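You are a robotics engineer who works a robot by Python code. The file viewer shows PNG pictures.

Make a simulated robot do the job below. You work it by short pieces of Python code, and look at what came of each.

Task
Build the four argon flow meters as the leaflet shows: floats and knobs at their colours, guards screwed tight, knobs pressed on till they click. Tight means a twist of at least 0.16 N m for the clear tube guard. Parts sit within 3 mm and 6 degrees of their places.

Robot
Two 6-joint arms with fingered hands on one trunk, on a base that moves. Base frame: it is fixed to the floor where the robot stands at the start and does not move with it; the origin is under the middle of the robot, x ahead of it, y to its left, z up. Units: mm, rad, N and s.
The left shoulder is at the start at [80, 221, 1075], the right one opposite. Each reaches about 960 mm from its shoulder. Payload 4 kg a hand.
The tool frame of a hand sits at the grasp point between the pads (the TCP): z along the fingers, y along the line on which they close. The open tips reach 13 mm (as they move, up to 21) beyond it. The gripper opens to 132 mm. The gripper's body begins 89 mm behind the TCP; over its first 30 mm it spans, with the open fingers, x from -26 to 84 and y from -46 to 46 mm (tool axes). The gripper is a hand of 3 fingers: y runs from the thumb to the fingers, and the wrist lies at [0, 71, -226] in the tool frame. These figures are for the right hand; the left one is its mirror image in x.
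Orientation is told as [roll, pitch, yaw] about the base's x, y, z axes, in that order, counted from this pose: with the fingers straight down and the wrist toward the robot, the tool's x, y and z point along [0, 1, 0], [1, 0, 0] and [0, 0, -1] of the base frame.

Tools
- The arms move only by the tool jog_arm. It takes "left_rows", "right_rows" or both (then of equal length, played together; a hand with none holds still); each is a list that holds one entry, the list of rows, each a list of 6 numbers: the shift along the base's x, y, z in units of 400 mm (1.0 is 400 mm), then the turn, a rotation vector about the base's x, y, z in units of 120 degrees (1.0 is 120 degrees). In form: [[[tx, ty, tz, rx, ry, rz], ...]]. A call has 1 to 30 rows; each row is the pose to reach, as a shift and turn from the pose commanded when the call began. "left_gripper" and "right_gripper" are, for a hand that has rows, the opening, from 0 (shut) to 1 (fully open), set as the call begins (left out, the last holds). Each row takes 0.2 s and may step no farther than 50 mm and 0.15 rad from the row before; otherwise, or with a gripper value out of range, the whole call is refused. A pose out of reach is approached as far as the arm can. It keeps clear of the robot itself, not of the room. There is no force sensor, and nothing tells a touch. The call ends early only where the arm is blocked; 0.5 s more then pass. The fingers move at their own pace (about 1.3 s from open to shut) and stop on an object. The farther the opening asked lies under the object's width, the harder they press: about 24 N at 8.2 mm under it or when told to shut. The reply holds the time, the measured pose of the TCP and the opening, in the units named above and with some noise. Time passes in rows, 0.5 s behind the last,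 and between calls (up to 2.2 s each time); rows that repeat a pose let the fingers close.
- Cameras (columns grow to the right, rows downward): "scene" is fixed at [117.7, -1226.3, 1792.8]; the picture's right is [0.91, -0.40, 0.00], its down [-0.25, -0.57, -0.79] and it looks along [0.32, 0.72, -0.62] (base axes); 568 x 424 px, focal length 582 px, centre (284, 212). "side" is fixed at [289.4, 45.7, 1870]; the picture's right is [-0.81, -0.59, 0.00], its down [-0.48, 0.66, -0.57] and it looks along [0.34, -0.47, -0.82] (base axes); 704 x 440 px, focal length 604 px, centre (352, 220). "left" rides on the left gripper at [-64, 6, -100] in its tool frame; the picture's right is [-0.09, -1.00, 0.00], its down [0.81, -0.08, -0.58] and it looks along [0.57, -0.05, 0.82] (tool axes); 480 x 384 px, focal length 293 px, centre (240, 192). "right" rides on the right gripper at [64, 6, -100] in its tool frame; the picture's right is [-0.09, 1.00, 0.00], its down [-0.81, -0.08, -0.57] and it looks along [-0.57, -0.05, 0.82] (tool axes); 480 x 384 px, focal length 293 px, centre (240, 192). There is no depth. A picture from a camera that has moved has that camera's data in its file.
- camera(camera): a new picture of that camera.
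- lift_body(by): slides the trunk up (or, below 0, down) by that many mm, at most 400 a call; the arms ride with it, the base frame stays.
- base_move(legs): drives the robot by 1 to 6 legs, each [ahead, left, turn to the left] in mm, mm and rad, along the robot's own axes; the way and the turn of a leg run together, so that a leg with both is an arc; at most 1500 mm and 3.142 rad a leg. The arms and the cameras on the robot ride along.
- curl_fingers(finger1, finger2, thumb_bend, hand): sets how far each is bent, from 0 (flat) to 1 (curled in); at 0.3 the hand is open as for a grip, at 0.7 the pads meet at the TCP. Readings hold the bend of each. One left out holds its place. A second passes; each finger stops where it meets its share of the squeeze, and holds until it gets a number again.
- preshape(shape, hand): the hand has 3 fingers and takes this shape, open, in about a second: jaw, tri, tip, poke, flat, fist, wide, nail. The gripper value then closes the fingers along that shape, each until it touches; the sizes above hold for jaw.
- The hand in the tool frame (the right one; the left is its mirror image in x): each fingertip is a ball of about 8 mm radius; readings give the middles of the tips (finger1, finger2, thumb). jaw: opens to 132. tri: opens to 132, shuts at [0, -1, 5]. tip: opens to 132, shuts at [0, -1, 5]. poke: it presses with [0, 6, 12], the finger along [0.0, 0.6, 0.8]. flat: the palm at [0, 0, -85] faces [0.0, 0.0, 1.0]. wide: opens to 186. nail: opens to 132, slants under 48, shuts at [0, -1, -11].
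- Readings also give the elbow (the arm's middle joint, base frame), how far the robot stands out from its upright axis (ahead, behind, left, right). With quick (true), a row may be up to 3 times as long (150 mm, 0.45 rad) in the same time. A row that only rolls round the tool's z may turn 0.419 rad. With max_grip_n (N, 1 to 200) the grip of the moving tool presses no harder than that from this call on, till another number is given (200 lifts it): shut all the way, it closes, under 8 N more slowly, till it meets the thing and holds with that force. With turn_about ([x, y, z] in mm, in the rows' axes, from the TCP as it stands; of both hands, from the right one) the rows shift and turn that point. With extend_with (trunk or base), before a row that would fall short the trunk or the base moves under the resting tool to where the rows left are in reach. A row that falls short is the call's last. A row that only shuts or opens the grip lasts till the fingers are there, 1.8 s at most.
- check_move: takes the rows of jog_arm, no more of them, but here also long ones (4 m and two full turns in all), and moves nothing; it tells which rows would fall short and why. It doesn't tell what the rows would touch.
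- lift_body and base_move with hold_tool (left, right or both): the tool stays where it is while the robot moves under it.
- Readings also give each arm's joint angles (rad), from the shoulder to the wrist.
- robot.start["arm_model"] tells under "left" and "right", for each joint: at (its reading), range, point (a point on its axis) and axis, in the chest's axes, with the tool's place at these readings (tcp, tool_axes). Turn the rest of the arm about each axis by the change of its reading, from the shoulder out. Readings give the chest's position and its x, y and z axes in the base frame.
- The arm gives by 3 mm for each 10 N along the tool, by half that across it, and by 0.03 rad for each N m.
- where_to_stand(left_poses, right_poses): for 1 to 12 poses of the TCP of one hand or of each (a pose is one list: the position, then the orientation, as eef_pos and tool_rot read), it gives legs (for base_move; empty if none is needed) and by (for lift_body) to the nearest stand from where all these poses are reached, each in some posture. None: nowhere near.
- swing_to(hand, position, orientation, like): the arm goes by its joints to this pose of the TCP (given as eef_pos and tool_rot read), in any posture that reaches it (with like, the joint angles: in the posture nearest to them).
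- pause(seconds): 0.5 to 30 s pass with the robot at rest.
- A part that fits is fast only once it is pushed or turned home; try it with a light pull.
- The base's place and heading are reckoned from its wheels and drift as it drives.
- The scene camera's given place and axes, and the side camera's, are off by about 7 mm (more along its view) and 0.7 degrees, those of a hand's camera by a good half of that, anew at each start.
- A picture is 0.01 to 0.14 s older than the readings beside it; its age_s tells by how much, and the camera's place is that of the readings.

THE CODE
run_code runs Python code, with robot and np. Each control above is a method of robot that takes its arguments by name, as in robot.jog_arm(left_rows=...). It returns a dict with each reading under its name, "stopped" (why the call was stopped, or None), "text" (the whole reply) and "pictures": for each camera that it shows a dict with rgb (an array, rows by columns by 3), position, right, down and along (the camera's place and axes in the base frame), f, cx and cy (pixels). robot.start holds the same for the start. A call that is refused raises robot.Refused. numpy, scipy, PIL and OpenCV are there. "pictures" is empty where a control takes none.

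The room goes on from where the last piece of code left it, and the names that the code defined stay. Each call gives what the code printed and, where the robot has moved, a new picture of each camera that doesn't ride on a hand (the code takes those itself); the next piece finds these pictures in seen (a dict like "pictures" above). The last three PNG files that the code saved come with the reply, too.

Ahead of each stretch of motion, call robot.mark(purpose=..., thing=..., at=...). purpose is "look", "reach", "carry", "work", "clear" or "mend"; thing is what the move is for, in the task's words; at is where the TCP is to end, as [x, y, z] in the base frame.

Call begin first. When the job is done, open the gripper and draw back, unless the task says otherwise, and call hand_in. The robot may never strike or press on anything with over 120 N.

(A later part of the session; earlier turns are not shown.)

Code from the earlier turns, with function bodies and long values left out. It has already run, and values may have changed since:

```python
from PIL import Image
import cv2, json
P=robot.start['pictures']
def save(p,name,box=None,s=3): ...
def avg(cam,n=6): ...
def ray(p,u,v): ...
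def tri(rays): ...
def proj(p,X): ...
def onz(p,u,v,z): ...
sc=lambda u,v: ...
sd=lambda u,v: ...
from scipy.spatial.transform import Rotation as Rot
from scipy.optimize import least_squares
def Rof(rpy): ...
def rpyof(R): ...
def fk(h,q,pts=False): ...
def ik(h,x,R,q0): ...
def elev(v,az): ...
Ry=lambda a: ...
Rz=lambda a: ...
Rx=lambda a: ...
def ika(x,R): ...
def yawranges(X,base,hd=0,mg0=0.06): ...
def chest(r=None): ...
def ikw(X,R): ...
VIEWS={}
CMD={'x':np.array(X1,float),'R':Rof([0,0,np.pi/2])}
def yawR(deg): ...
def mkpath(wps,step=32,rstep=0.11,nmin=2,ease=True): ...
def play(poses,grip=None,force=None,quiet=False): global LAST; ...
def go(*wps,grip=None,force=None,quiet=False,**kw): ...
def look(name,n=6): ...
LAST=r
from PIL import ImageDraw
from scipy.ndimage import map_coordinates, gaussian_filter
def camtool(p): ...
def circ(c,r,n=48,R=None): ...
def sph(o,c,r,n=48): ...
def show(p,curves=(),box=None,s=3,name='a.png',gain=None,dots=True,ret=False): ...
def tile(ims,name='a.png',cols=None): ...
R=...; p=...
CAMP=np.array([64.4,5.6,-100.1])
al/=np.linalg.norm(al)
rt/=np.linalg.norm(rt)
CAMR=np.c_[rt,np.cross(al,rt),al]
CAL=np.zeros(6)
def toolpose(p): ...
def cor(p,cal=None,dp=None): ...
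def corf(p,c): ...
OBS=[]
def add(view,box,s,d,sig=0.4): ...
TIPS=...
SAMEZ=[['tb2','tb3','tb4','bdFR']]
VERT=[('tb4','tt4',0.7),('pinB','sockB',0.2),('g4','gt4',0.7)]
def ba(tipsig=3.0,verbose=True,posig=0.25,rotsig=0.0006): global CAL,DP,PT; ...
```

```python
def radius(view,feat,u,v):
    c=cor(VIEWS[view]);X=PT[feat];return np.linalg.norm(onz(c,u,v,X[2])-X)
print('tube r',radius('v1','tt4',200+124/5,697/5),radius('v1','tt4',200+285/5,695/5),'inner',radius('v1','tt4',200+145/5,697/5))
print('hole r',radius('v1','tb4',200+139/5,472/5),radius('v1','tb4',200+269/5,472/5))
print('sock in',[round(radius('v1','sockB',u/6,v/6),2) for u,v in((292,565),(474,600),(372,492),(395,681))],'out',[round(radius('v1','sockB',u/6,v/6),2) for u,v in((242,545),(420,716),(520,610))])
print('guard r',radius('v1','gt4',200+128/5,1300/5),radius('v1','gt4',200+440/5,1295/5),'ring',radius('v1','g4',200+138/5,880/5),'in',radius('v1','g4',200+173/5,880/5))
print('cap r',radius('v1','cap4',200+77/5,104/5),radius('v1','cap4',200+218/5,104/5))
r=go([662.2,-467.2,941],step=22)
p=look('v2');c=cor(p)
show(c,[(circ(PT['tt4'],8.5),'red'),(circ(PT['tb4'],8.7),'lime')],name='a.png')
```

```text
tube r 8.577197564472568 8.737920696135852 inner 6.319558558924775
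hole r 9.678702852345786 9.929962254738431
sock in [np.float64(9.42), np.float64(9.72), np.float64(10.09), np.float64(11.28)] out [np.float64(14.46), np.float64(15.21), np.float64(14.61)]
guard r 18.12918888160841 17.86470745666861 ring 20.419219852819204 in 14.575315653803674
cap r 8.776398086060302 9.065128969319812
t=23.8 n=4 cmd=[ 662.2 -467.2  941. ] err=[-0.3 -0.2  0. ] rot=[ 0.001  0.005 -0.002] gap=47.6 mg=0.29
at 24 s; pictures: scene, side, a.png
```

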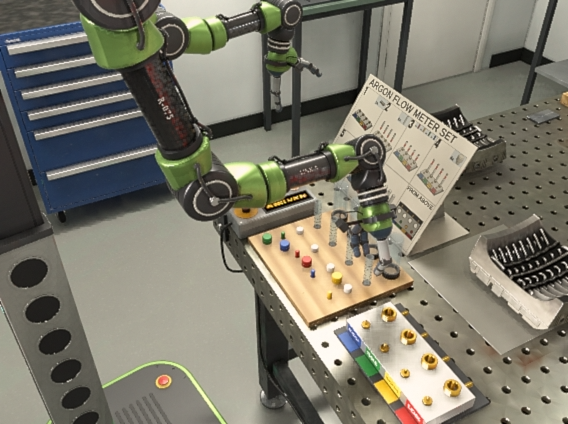

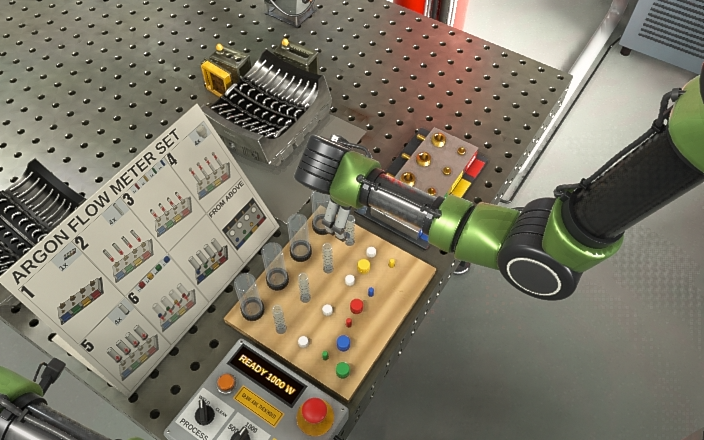

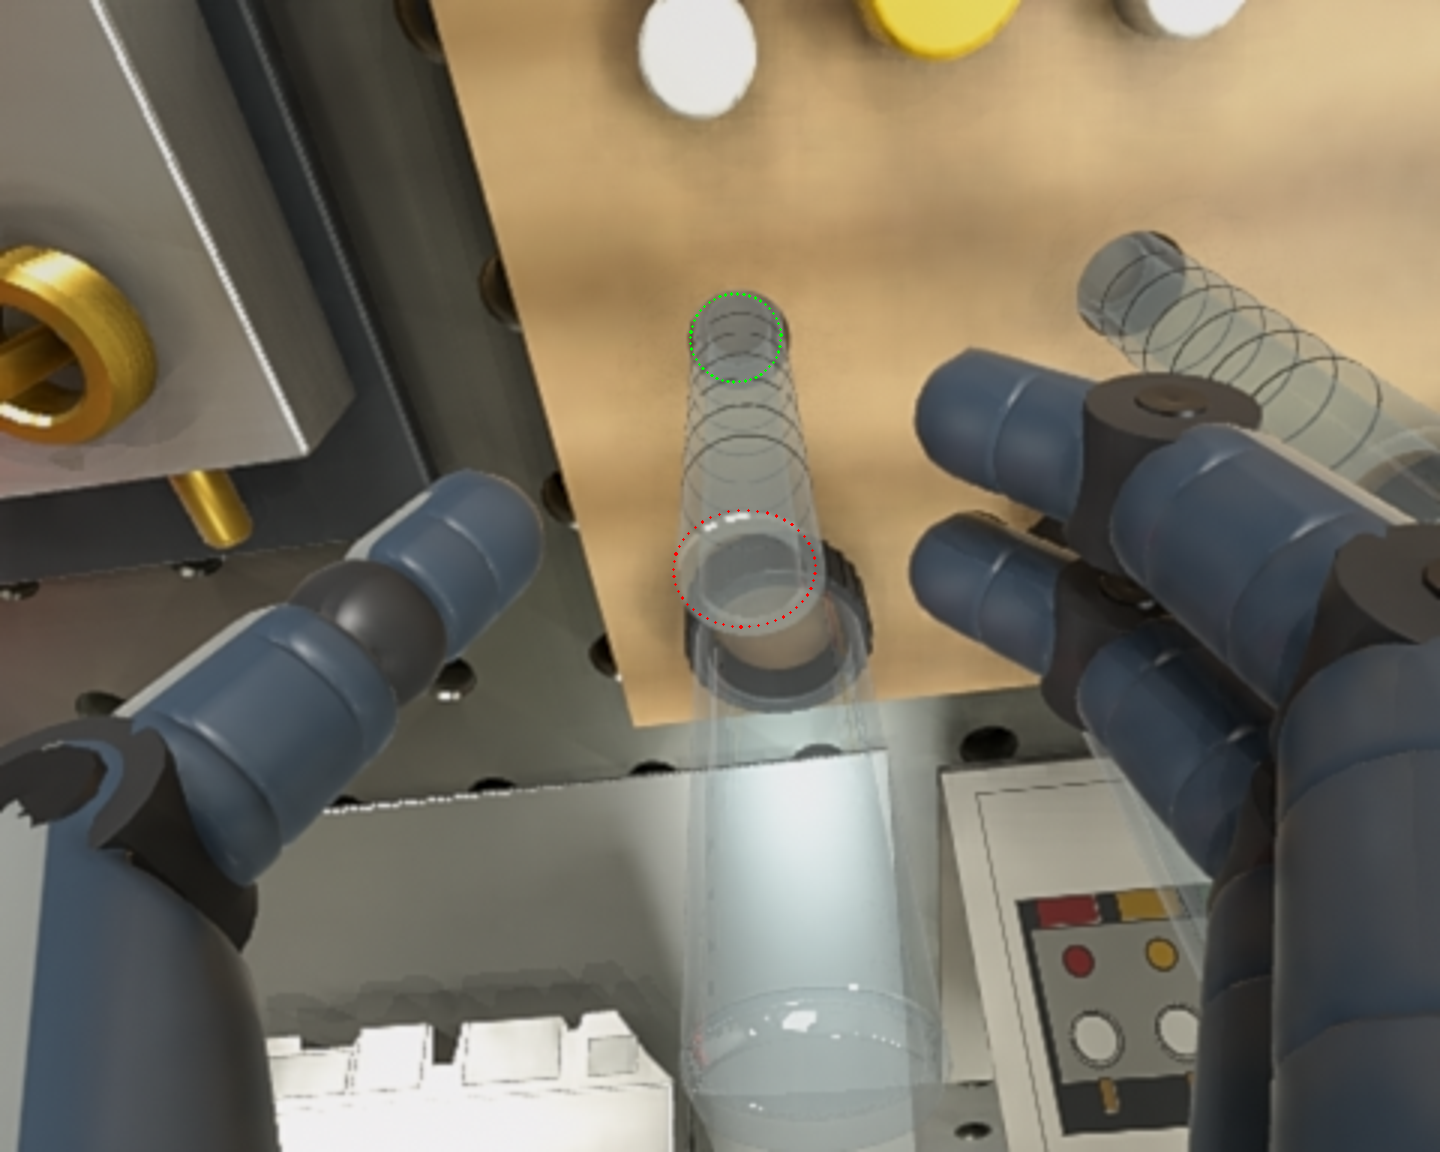

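```python
print(LAST['right_fingertips'])
add('v2',(0,0),3,dict(bdFR=(635,727),blkFL=(306,455),sheet=(886,750),lf=(941,771),dotR=(1078,961),dotY=(1161,954),w1=(1097,1039),tb4=(738,338),tt4=(750,572),tb3=(1131,284),cap4=(698,52),gt4=(815,1055)),0.5)
TIPS[:3]=[('v2',[12,32,4.5],979/3,416/3),('v2',[-12,32,4.5],968/3,571/3),('v2',[0,-32.5,3.5],473/3,539/3)]
ba()
robot.mark(purpose='reach',thing='flow tube',at=CMD['x'].tolist())
def hold(n=1,grip=None,force=None,quiet=False): return play([(CMD['x'].copy(),CMD['R'])]*n,grip,force,quiet)
r=hold(1,grip=0,force=10);print(r['right_fingertips'],r['right_bend'])
p=look('v3');c=cor(p)
print(toolpose(p)[0].round(2))
show(c,[(circ(PT['tt4'],8.8),'red'),(circ(PT['tb4'],9.7),'lime')],box=(150,70,370,260),s=6,name='a.png')
```

```text
[[11.9, 32.3, 5.3], [-12.0, 31.7, 4.8], [-0.6, -33.2, 4.2]]
cal [-4.36 -0.78  6.25  1.82 -6.21 -0.66] +- [0.71 0.59 0.93 2.53 3.2  4.16] cost 24.3
bdFR [ 764.7 -499.9  869.6]
blkFL [ 671.  -546.3  887.8]
cap4 [ 613.8 -466.8  877.8]
dotR [ 827.8 -388.2  903.5]
dotY [ 826.8 -366.7  903.3]
g4 [ 728.6 -460.2  881.5]
gt4 [ 729.  -460.6  973.6]
lf [ 802.9 -415.9  857.6]
pinB [ 645.5 -580.8  909.8]
plate [ 705.5 -537.4  857.9]
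sheet [ 798.2 -431.1  851.8]
sockB [ 645.5 -580.8  898. ]
tb2 [ 655.4 -316.8  869.6]
tb3 [ 659.2 -390.5  869.6]
tb4 [ 662.9 -464.3  869.6]
tt4 [ 663.2 -464.3  948.1]
w1 [ 836.7 -387.4  919.4]
w2 [ 835.8 -365.8  918.8]
[('v0', 'gt4', [-1.9, -0.0]), ('v1', 'gt4', [0.4, -1.1]), ('v2', 'gt4', [0.2, 0.9]), ('v2', 'tip', [0.3, -1.6]), ('v2', 'tip', [2.2, 0.1]), ('v0', 'tip', [-0.6, -0.8]), ('v0', 'tip', [-0.9, 0.8]), ('v0', 'tip', [-0.3, 1.4])]
t=25.9 n=1 cmd=[ 662.2 -467.2  941. ] err=[-0.6 -0.1  0.1] rot=[ 0.001  0.003 -0.002] gap=6.4 mg=0.41 
[[12.1, 6.2, 5.9], [-12.4, 15.4, 6.6], [0.2, -14.3, 3.3]] [0.7, 0.65, 0.67]
[ 661.71 -466.74  941.22]
at 26 s; pictures: scene, side, a.png
```

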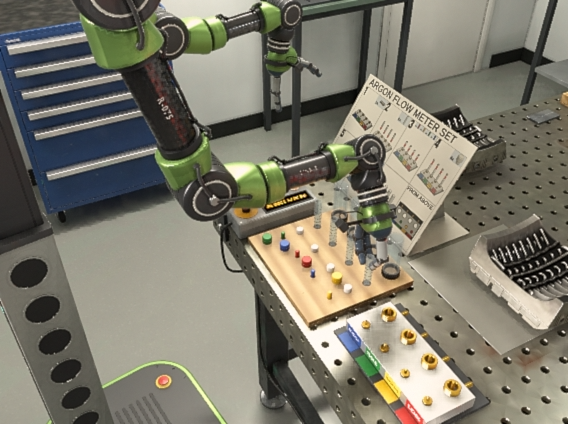

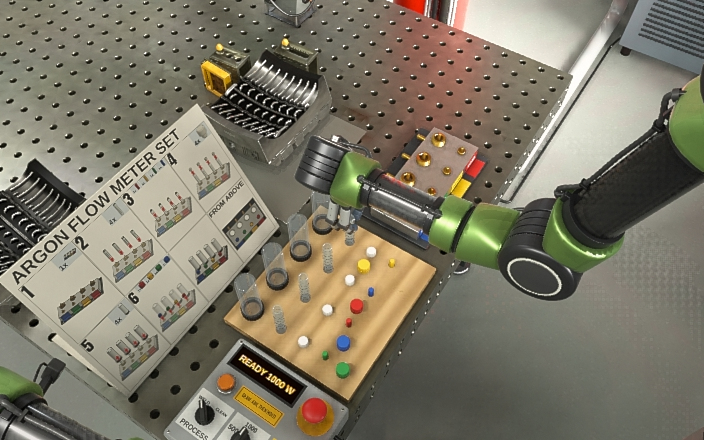

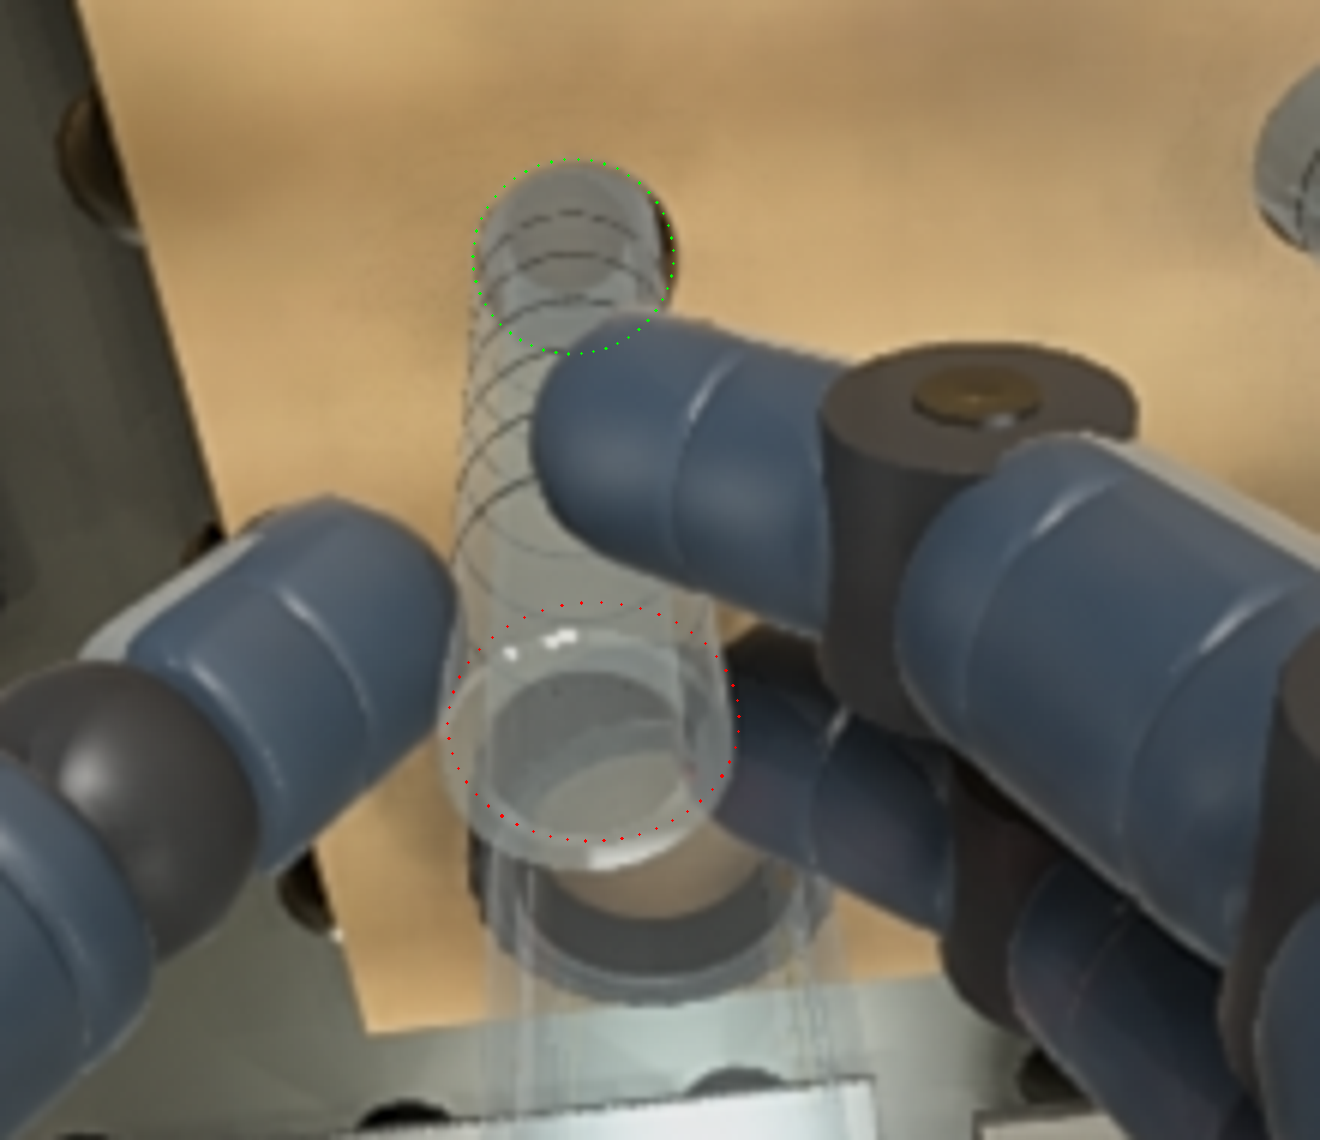

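```python
c0=cor(VIEWS['v0'],dp=DP['v0'])
SOCK={k:onz(c0,u/3,v/3,898.5) for k,(u,v) in dict(B=(678,364),G=(497,388),Y=(321,412),R=(153,436)).items()}
for k in SOCK: print(k,SOCK[k].round(1))
x=CMD['x'].copy();tgt=np.r_[SOCK['R'][:2]+[-3.5,-2],1012]
robot.mark(purpose='carry',thing='flow tube',at=[float(tgt[0]),float(tgt[1]),972])
def lift_path(dz,n): 
    t=np.arange(1,n+1)/n
    return [(CMD['x']+[0,0,dz*(0.35*a+0.65*a*a)],CMD['R']) for a in t]
def chain(*parts):
    "parts: callables giving pose lists, each starting where the last ended"
    keep=dict(CMD);out=[]
    for f in parts:
        ps=f();out+=ps;CMD['x'],CMD['R']=ps[-1]
    CMD.update(keep);return out
ps=chain(lambda:lift_path(30,3),lambda:mkpath([(x+[0,-8,66],None),(x+[-4,-70,80],None),(tgt+[0,30,8],None),(tgt,None)],step=34))
r=play(ps);print(r['right_fingertips'])
p=look('v4');c=cor(p);print(toolpose(p)[0].round(2))
show(c,[(circ(SOCK[k],9.7),'lime') for k in SOCK],name='a.png')
show(c,[],box=(190,40,310,200),s=8,name='b.png')
```

```text
B [ 645.5 -580.8  898.5]
G [ 648.4 -646.2  898.5]
Y [ 651.5 -712.   898.5]
R [ 655.1 -777.2  898.5]
t=30.1 n=15 cmd=[ 651.6 -779.2 1012. ] err=[ 0.3 -1.6 -1.7] rot=[ 0.001  0.003 -0.002] gap=8.1 mg=0.27 
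[[11.8, 6.7, 5.0], [-12.4, 14.9, 4.8], [0.0, -12.2, 3.2]]
[ 651.26 -779.12 1011.45]
at 30 s; pictures: scene, side, a.png, b.png
```

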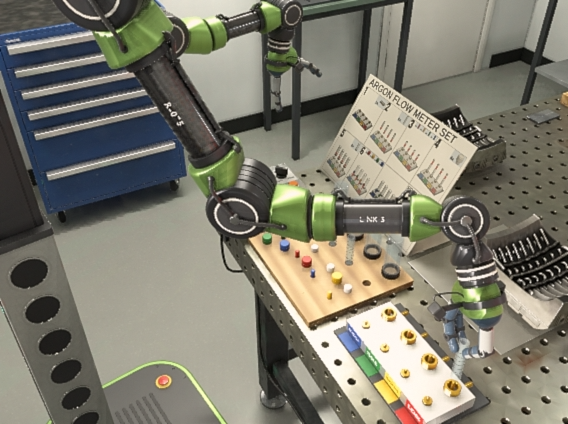

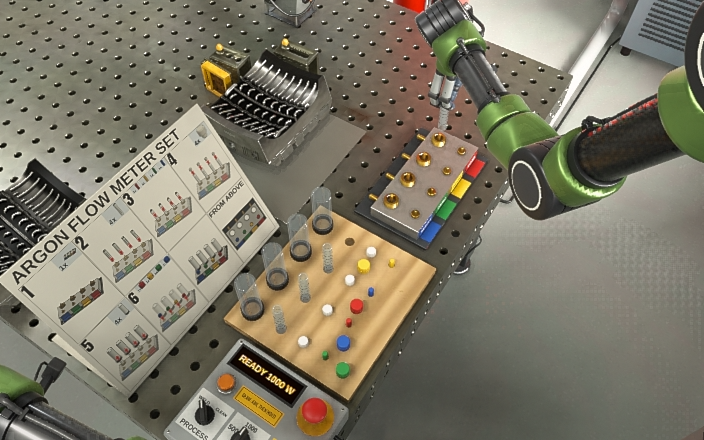

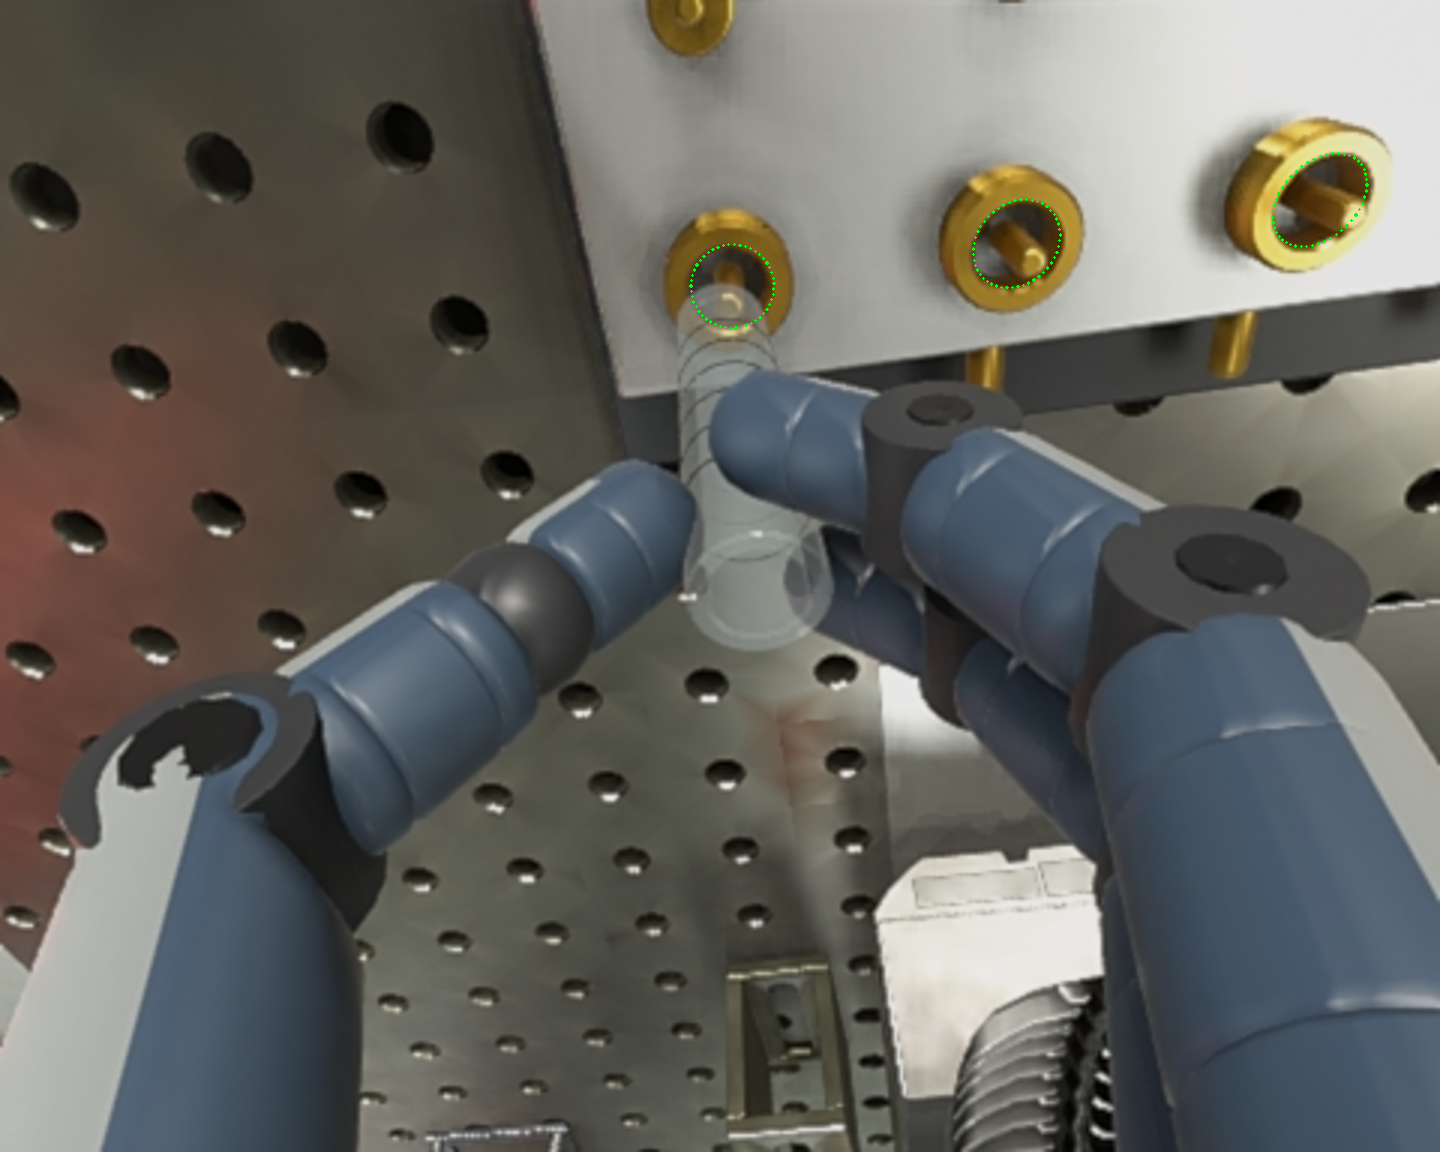

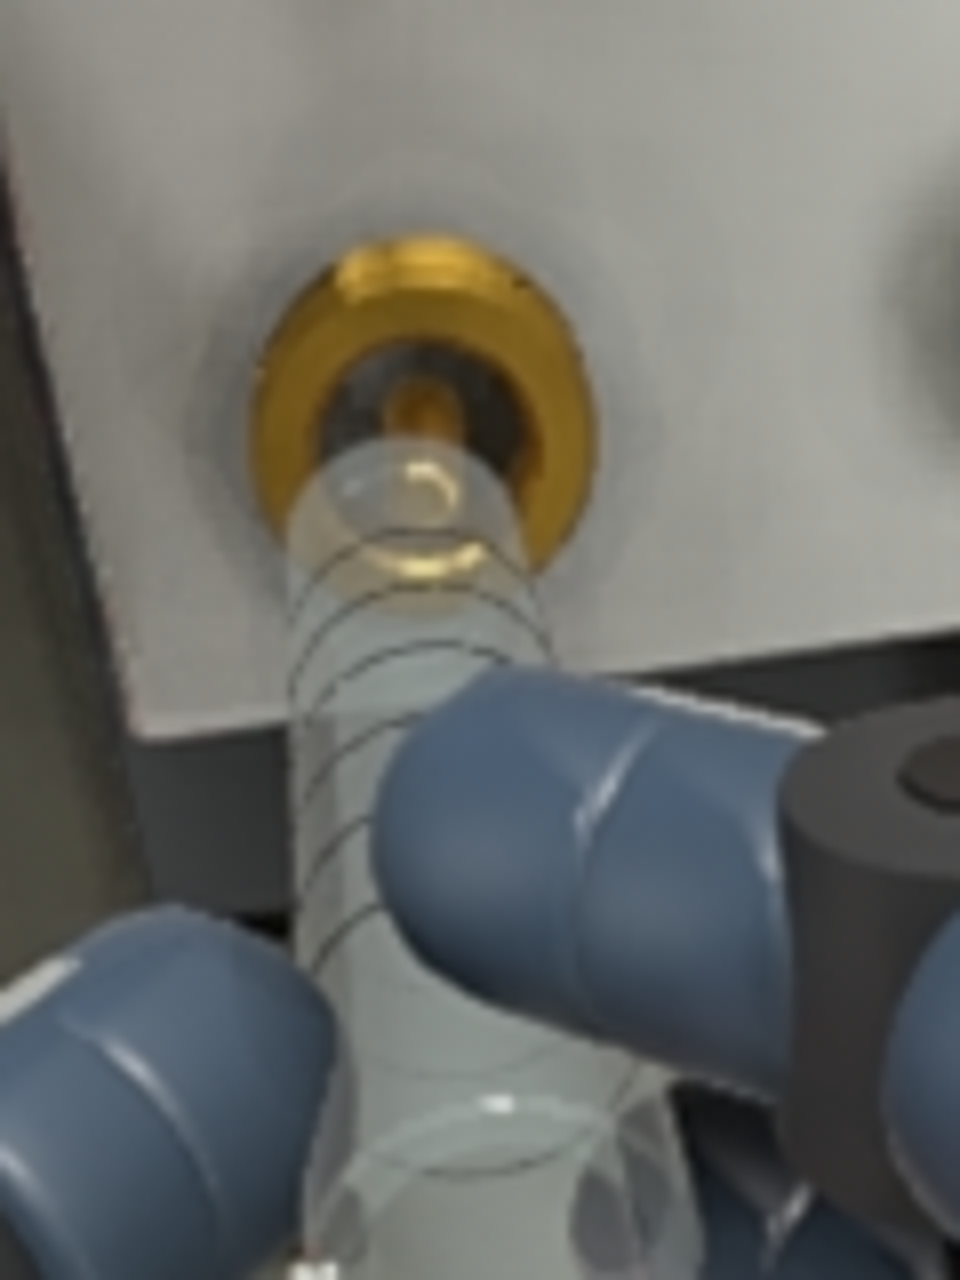

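```python
ims=[show(VIEWS['v2'],box=(215,85,285,220),s=9,gain=1,ret=True),show(VIEWS['v4'],box=(215,85,285,220),s=9,gain=1,ret=True)]
tile(ims,'a.png')
S4=avg('scene',8);D4=avg('side',8)
tile([show(S4,box=(425,320,495,420),s=9,ret=True),show(D4,box=(410,75,480,175),s=9,ret=True)],'b.png')
show(VIEWS['v4'],box=(190,0,480,140),s=5,name='c.png')
```

```text
at 30 s; pictures: a.png, b.png, c.png
```

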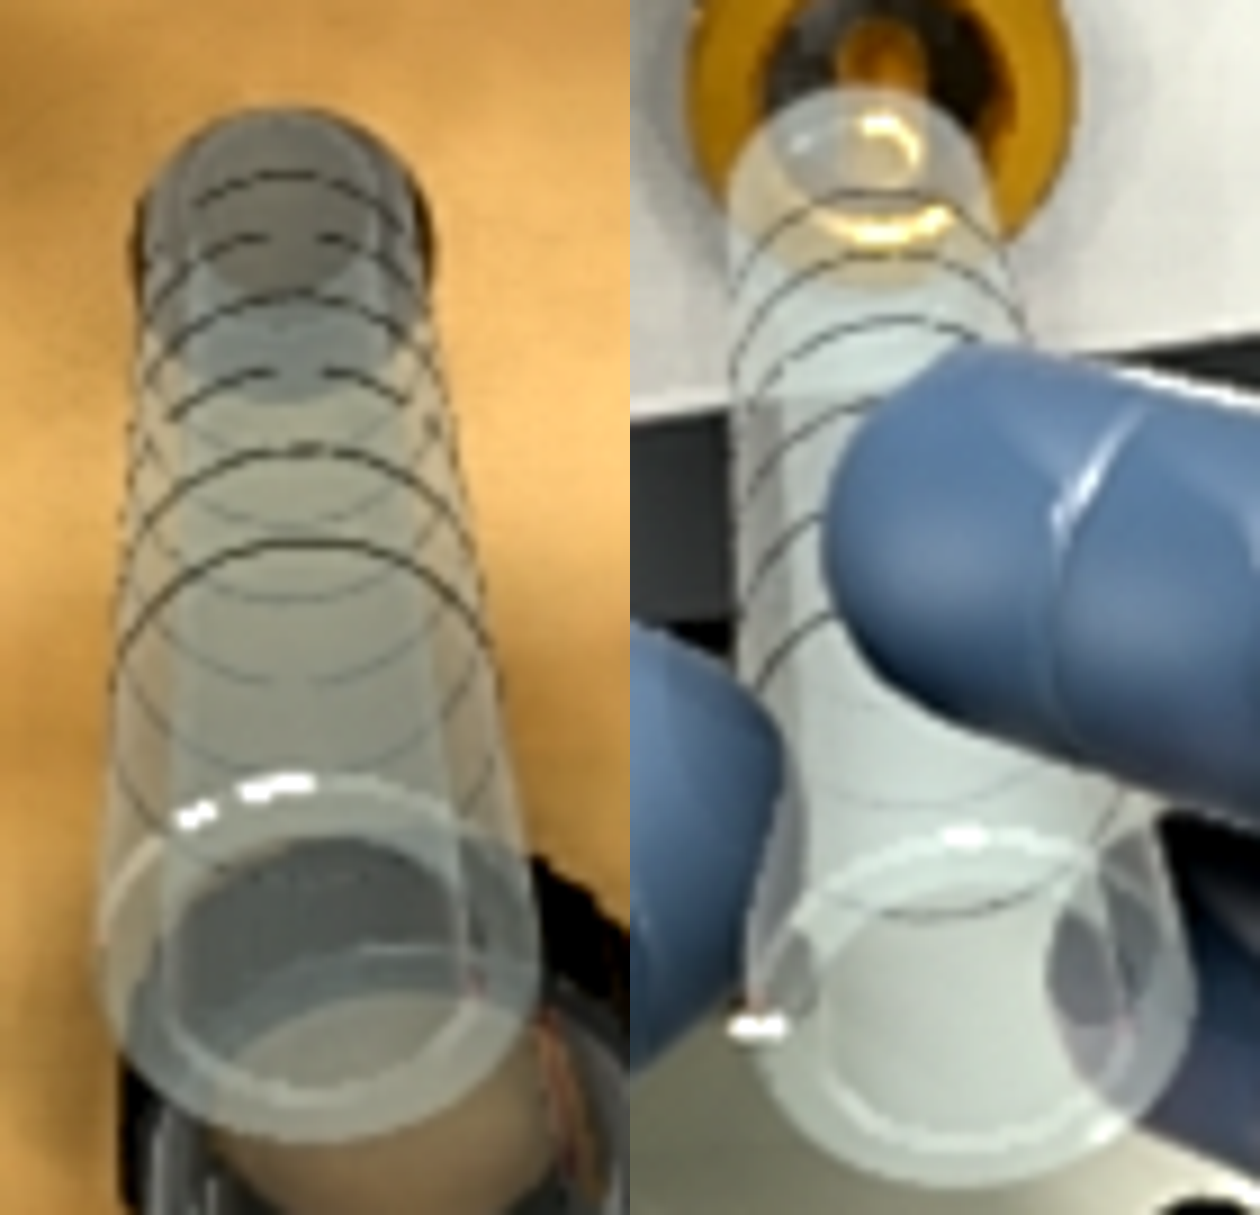

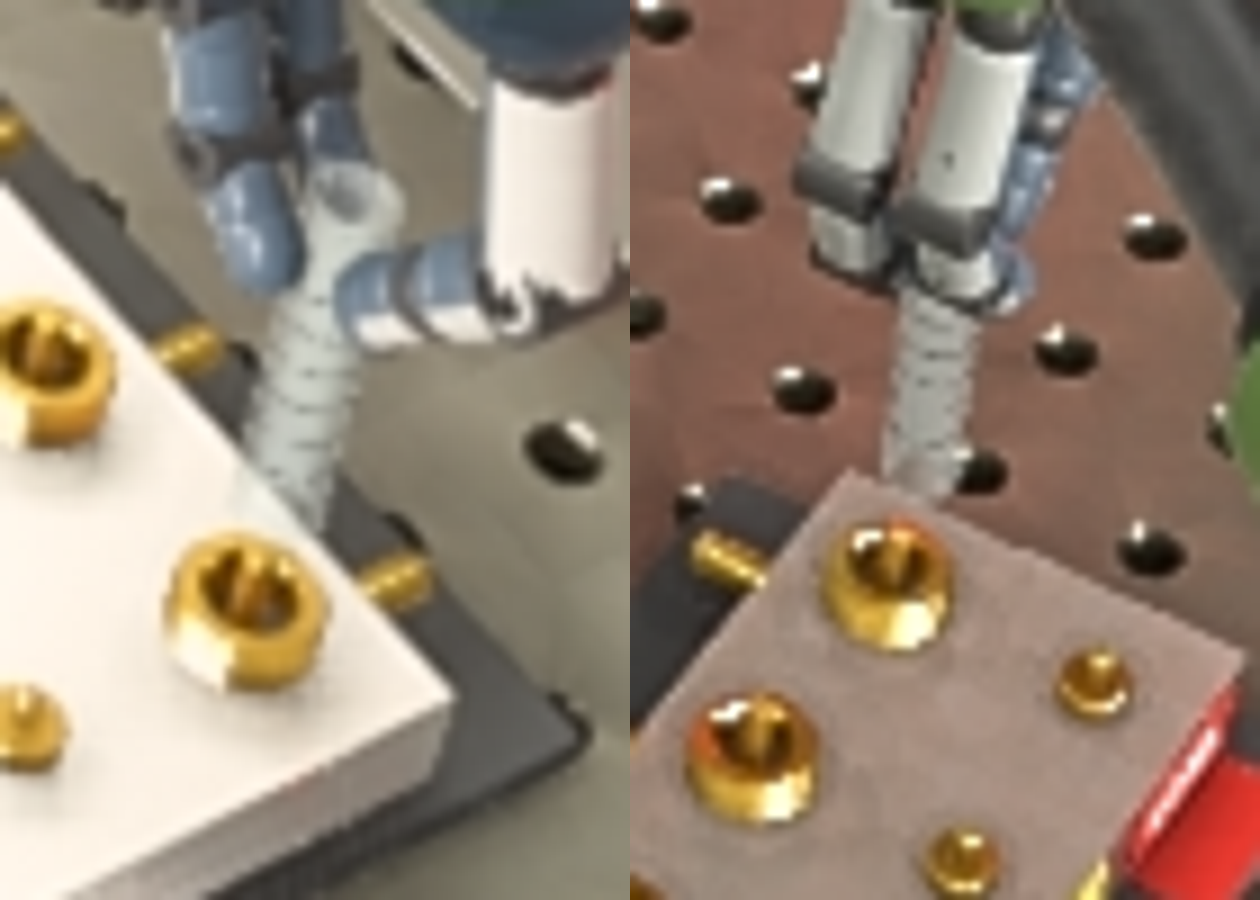

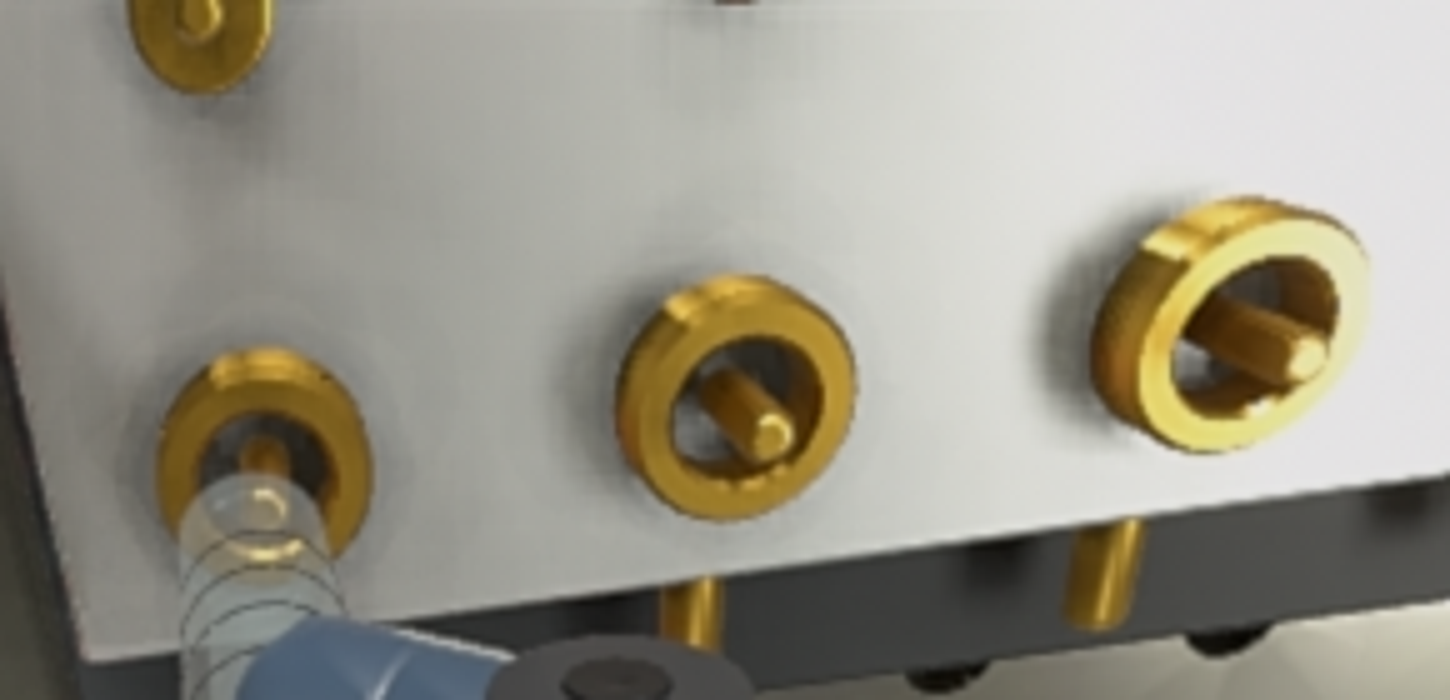

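```python
add('v4',(190,0),5,dict(sockR=(265,480),sockY=(746,405),sockG=(1253,339),pinR=(266,511),pinY=(773,436),pinG=(1307,357),blkFR=(85,664)))
add('v0',(0,0),3,dict(sockG=(497,388),sockY=(321,412),sockR=(153,436),blkFR=(124,499),pinG=(491,403),pinY=(310,428),pinR=(139,452)),0.6)
SAMEZ+=[['sockB','sockG','sockY','sockR'],['pinB','pinG','pinY','pinR'],['blkFL','blkFR']]
VERT+=[('pin'+k,'sock'+k,0.2) for k in 'GYR']
OBS[:]=[o for o in OBS if o[1]!='gt4']
ba()
def axisR(a,b): return Rot.from_rotvec([a,b,0]).as_matrix()
def cdist(c,cen,r,R,uv):
    Q=proj(c,circ(cen,r,180,R));A=Q;B=np.roll(Q,-1,0);out=[];m_=Q.mean(0)
    for w in np.atleast_2d(uv):
        t=np.clip(((w-A)*(B-A)).sum(1)/((B-A)**2).sum(1),0,1);N=A+t[:,None]*(B-A);d=np.linalg.norm(N-w,axis=1);i=d.argmin()
        out.append(d[i]*np.sign((w-N[i])@(N[i]-m_)))
    return np.array(out)
px=lambda box,s,pts,dx=0:np.array([(box[0]+(u-dx)/s,box[1]+v/s) for u,v in pts])
A2={0:[(98,960),(540,950),(310,1141),(320,770),(170,1100),(480,1085)],1:[(305,543),(112,680),(495,670),(170,595),(440,590)],2:[(300,450),(160,520),(440,505)],3:[(295,371),(175,415),(400,400),(300,683)],4:[(295,297),(165,355),(410,345),(295,600)],5:[(290,234),(190,262),(400,268)],6:[(288,175),(200,203),(385,212)]}
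A4={0:[(745,1000),(1198,990),(970,1188),(970,815),(820,1140),(1130,1135)],1:[(760,690),(830,617),(935,915),(830,897),(1070,865)],2:[(750,595),(820,515),(925,805)],3:[(750,495),(850,408)],4:[(900,318),(770,400),(980,340)],5:[(885,253),(740,370),(1020,335)],6:[(878,192),(745,285),(990,245)],7:[(860,87),(728,200),(985,165),(770,118),(940,110)]}
c2=cor(VIEWS['v2'],dp=DP['v2']);c4=cor(VIEWS['v4'],dp=DP['v4'])
def f(w):
    r_,s1,ds,L=w[:4];S=[0]+[s1+i*ds for i in range(6)]+[L];out=[]
    for c,Ad,dx,v in((c2,A2,0,w[4:9]),(c4,A4,630,w[9:14])):
        R=axisR(*v[3:]/100)
        for k,pts in Ad.items(): out.append(cdist(c,v[:3]-R[:,2]*S[k],r_,R,px((215,85),9,pts,dx))/0.5)
    R=axisR(*w[7:9]/100)
    out+=[(w[4:7]-PT['tt4'])/0.4,((w[4:7]-R[:,2]*78.5)-PT['tb4'])[:2]/0.5,[((w[11]-c4['tx'][2])-(w[6]-c2['tx'][2]))/0.7]]
    return np.concatenate(out)
s=least_squares(f,np.r_[8.8,20,10,90,PT['tt4'],0,0,655,-777,1019,0,0],loss='soft_l1');w=s.x;print(w.round(2),s.cost,np.sqrt(np.diag(np.linalg.inv(s.jac.T@s.jac))).round(2))
R=axisR(*w[12:14]/100);print('top',w[9:12].round(1),'bottom',(w[9:12]-R[:,2]*w[3]).round(1),'tcp',c4['tx'].round(1),'sock',PT['sockR'].round(1))
```

```text
cal [-4.35 -0.68  6.26  2.24 -6.29 -0.01] +- [0.69 0.57 0.92 1.77 2.33 1.51] cost 18.5
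bdFR [ 764.6 -500.   869.8]
blkFL [ 670.8 -546.3  888.1]
blkFR [ 684.6 -809.3  888.1]
cap4 [ 613.8 -466.9  878.2]
dotR [ 828.2 -388.2  903.2]
dotY [ 827.3 -366.7  903. ]
g4 [ 727.5 -460.4  883.3]
lf [ 803.  -416.1  857.5]
pinB [ 645.3 -580.7  910.4]
pinG [ 648.6 -645.7  910.5]
pinR [ 655.5 -777.9  910.4]
pinY [ 651.8 -711.7  910.5]
plate [ 705.3 -537.4  858.4]
sheet [ 798.2 -431.2  851.8]
sockB [ 645.4 -580.7  898.3]
sockG [ 648.7 -645.7  898.4]
sockR [ 655.4 -777.9  898.3]
sockY [ 651.6 -711.8  898.3]
tb2 [ 655.4 -317.   869.8]
tb3 [ 659.2 -390.7  869.8]
tb4 [ 662.9 -464.4  869.8]
tt4 [ 663.1 -464.4  948.1]
w1 [ 837.2 -387.5  919.2]
w2 [ 835.4 -366.2  919.3]
[('v0', 'pinR', [-1.5, 0.1]), ('v2', 'tip', [0.3, -1.7]), ('v2', 'tip', [2.2, 0.1]), ('v0', 'tip', [-0.6, -0.9]), ('v0', 'tip', [-0.8, 0.7]), ('v0', 'tip', [-0.3, 1.5])]
[ 9.02000e+00  1.96600e+01  9.97000e+00  9.04100e+01  6.63390e+02
 -4.64220e+02  9.48830e+02 -1.50000e-01 -3.60000e-01  6.54310e+02
 -7.75250e+02  1.01997e+03 -4.82000e+00  9.20000e-01] 13.630933888794637 [0.08 0.34 0.28 2.67 0.43 0.12 0.62 0.38 0.89 0.71 0.12 0.96 0.25 0.98]
top [ 654.3 -775.3 1020. ] bottom [ 653.5 -779.6  929.7] tcp [ 651.3 -779.1 1011.4] sock [ 655.4 -777.9  898.3]
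at 30 s; pictures: none, as the robot has not moved
```

```python
def f2(v):
    S=[0,20,30,40,50,60,70,90];R=axisR(*v[3:]/100)
    return np.concatenate([cdist(c4,v[:3]-R[:,2]*S[k],9.0,R,px((215,85),9,pts,630))/0.5 for k,pts in A4.items()]+[[(v[2]-c4['tx'][2]-7.7)/0.7]])
s=least_squares(f2,w[9:14],loss='soft_l1');v=s.x;R=axisR(*v[3:]/100);print(v.round(2),s.cost)
HELD={}
def sethold(c,ref,axis): HELD['p']=c['tR'].T@(np.array(ref)-c['tx']);HELD['a']=c['tR'].T@np.array(axis);print('held',HELD['p'].round(2),HELD['a'].round(3))
sethold(c4,v[:3]-90*R[:,2],R[:,2])
ERR={'x':np.zeros(3),'r':np.zeros(3)}
def seterr(p):
    x,R=toolpose(p);ERR['x']=x-CMD['x'];ERR['r']=Rot.from_matrix(R@CMD['R'].T).as_rotvec();print('track err',ERR['x'].round(2),ERR['r'].round(4))
def placepose(X,yaw=90,upright=1.0):
    R=yawR(yaw);a=R@HELD['a'];R=Rot.from_rotvec(np.cross(a,[0,0,1])*upright).as_matrix()@R
    x=np.array(X,float)-R@HELD['p']
    return x-ERR['x'],Rot.from_rotvec(-ERR['r']).as_matrix()@R
def heldnow(c): return c['tx']+c['tR']@HELD['p'],c['tR']@HELD['a']
def heldR(c):
    a=c['tR']@HELD['a'];return Rot.from_rotvec(np.cross([0,0,1],a)).as_matrix()
seterr(VIEWS['v4'])
sR=PT['sockR'].copy()
r=go(placepose(sR+[0,0,16]),placepose(sR+[0,0,4]),step=10)
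p=look('v5');c=cor(p);seterr(p);b,a=heldnow(c);print('bottom',(b-sR).round(2),a.round(3))
show(c,[(circ(sR,9.7),'lime'),(circ(sR,14.8),'lime')]+[(circ(b+a*s_,9,R=heldR(c)),'red') for s_ in (0,20,90)],box=(200,70,300,220),s=8,name='a.png',gain=1)
```

```text
[ 654.53 -775.24 1019.97   -4.83    1.17] 8.620887776677563
held [-2.36 -0.52 81.29] [-0.009  0.049 -0.999]
track err [-0.34  0.09 -0.55] [ 0.0005  0.0023 -0.0026]
t=31.3 n=4 cmd=[ 652.6 -781.5  984. ] err=[ 0.1  0.7 -0.3] rot=[-0.003 -0.001 -0.004] gap=8.1 mg=0.71 
track err [-0.06  1.   -0.38] [-0.0057 -0.002  -0.0048]
bottom [0.62 0.4  4.17] [-0.004  0.006  1.   ]
at 31 s; pictures: scene, side, a.png
```

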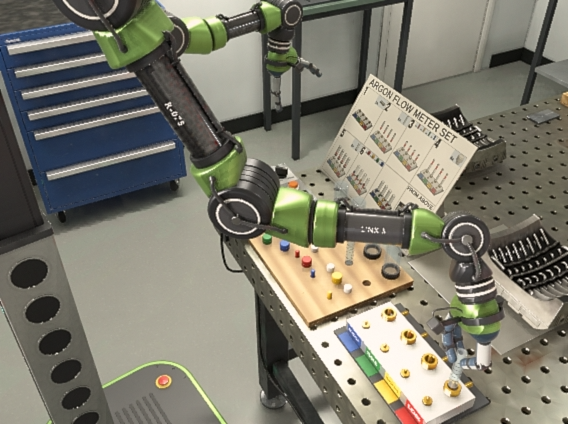

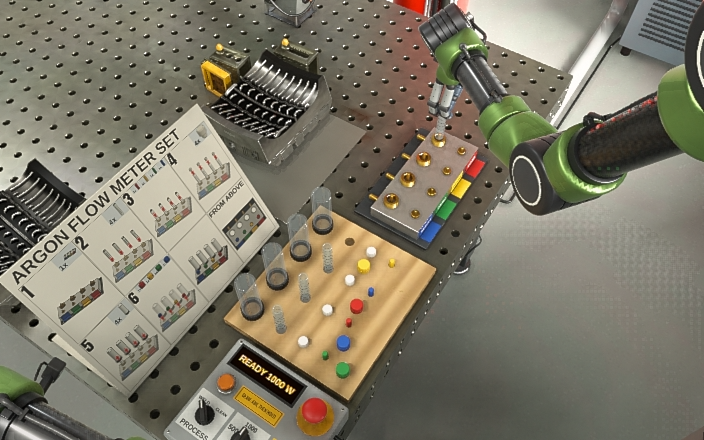

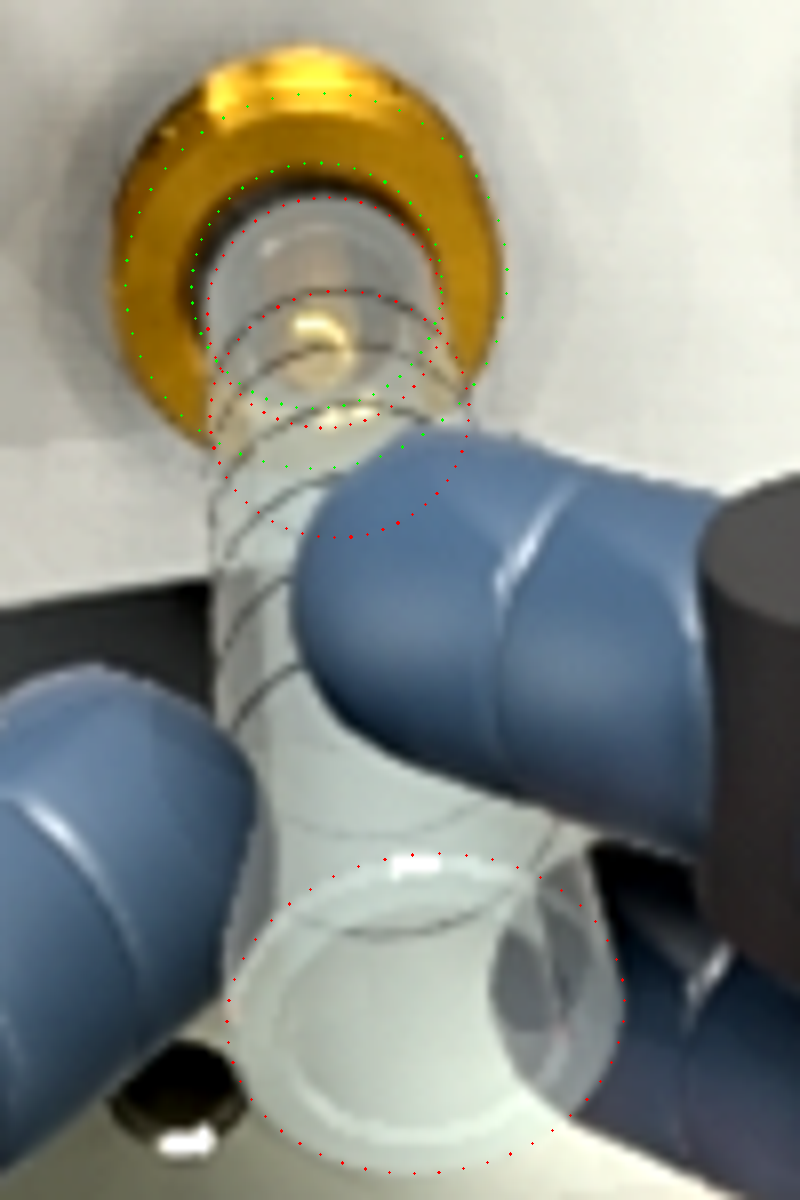

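```python
def chan(p,kind):
    a=p['rgb'].astype(float);R_,G_,B_=a[...,0],a[...,1],a[...,2];S=R_+G_+B_+30
    return {'brass':((R_+G_)/2-B_)/S*400,'Y':((R_+G_)/2-B_)/S*400,'R':(R_-G_)/S*400,'G':(G_-R_)/S*400,'B':(B_-R_)/S*400,'W':B_/S*900,'gray':S/3,'dark':-S/3}[kind]
def hullpts(c,circles,n=64):
    Q=np.vstack([proj(c,circ(a,r,120,R)) for a,r,R in circles])
    H=Q[cv2.convexHull(Q.astype(np.float32),returnPoints=False).ravel()]
    m_=H.mean(0);ang=np.arctan2(*(H-m_).T[::-1]);o=np.argsort(ang);H=H[o]
    H=np.vstack([H,H[:1]]);return H,m_
def resample(H,m_,n):
    s_=np.r_[0,np.cumsum(np.linalg.norm(np.diff(H,axis=0),axis=1))];t=np.linspace(0,s_[-1],n,endpoint=False)
    Q=np.c_[np.interp(t,s_,H[:,0]),np.interp(t,s_,H[:,1])];T_=np.roll(Q,-1,0)-np.roll(Q,1,0);N=np.c_[T_[:,1],-T_[:,0]];N/=np.linalg.norm(N,axis=1)[:,None]
    N*=np.sign(((Q-m_)*N).sum(1))[:,None];return Q,N
def pdist(H,m_,uv):
    A,B=H[:-1],H[1:];D=B-A;L=(D**2).sum(1)+1e-12
    t=np.clip(((uv[:,None]-A)*D).sum(2)/L,0,1);N=A+t[...,None]*D;d=np.linalg.norm(N-uv[:,None],axis=2);i=d.argmin(1);k=np.arange(len(uv))
    return d[k,i]*np.sign(((uv-N[k,i])*(N[k,i]-m_)).sum(1))
def snap(I,Q,N,rad,thr,pol=1):
    t=np.arange(-rad,rad+.01,.25);S=Q[:,None]+t[None,:,None]*N[:,None]
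    V=map_coordinates(I,[S[...,1]-.5,S[...,0]-.5],order=1,mode='nearest')
    G=(V[:,:-6]-V[:,6:]);G=np.abs(G) if pol==0 else G*pol;tt=t[3:-3];i=G.argmax(1);k=np.arange(len(Q));g=G[k,i]
    Wt=np.clip(G-0.6*g[:,None],0,None)*(np.abs(tt[None]-tt[i][:,None])<1.3);ts=(Wt*tt).sum(1)/(Wt.sum(1)+1e-9)
    ok=(g>thr)&(i>0)&(i<len(tt)-1)&(Q[:,0]>1)&(Q[:,0]<478)&(Q[:,1]>1)&(Q[:,1]<382)
    return Q+ts[:,None]*N,ok
def fitshape(c,model,w0,sig,rads=(5,3,2.2),n=64):
    "model(w)-> list of (circles, channel, polarity, threshold, keep(Q,N) or None)"
    w=np.array(w0,float);w0=w.copy();sig=np.array(sig,float);Is={}
    for rad in rads:
        E=[]
        for circles,ch,pol,thr,keep in model(w):
            if ch not in Is: Is[ch]=gaussian_filter(chan(c,ch),0.5)
            Q,N=resample(*hullpts(c,circles),n);U,ok=snap(Is[ch],Q,N,rad,thr,pol)
            if keep: ok&=keep(Q,N)
            E.append(U[ok])
        def f(v): return np.concatenate([pdist(*hullpts(c,m_[0]),U)/0.4 for m_,U in zip(model(v),E) if len(U)]+[(v-w0)/sig])
        s=least_squares(f,w,loss='cauchy',x_scale=np.minimum(sig,1),diff_step=None);w=s.x
    return w,np.vstack(E),float(np.median(np.abs(s.fun))*0.4)
def sockmodel(z):
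    return lambda w:[([(np.r_[w[:2],z],w[2],None),(np.r_[w[:2],z-10.2],w[2],None)],'brass',1,20,None),([(np.r_[w[:2],z],w[3],None)],'brass',-1,15,lambda Q,N:N[:,1]<0.1)]
ims=[]
for vn,k in(('v0','B'),('v0','G'),('v0','Y'),('v0','R'),('v1','B'),('v4','G'),('v4','Y'),('v4','R'),('v5','R'),('v5','Y')):
    c=cor(VIEWS[vn]);X=PT['sock'+k]
    w,E,e=fitshape(c,sockmodel(898.3),[X[0],X[1],15,9.7],[3,3,1,1]);print(vn,k,w.round(2),len(E),round(e,2))
    u,v=proj(c,X);ims.append(show(c,[(E,'red'),(circ(np.r_[w[:2],898.3],w[3]),'lime')],box=(u-35,v-35,u+35,v+35),s=4,ret=True))
tile(ims,'a.png',5)
```

```text
v0 B [ 644.82 -580.84   14.83    8.38] 98 0.14
v0 G [ 648.25 -646.5    14.84    8.14] 85 0.17
v0 Y [ 651.86 -712.29   14.85    7.82] 70 0.13
v0 R [ 655.4  -778.29   15.      9.97] 70 0.2
v1 B [ 645.13 -580.37   15.11    8.69] 78 0.19
v4 G [ 648.68 -646.15   15.15    8.13] 61 0.13
v4 Y [ 651.95 -712.32   14.99    8.8 ] 97 0.14
v4 R [ 655.27 -778.27   15.04    8.85] 82 0.18
v5 R [ 655.45 -778.75   14.99    8.88] 79 0.11
v5 Y [ 652.04 -713.2    14.96    8.71] 89 0.15
at 31 s; pictures: a.png
```

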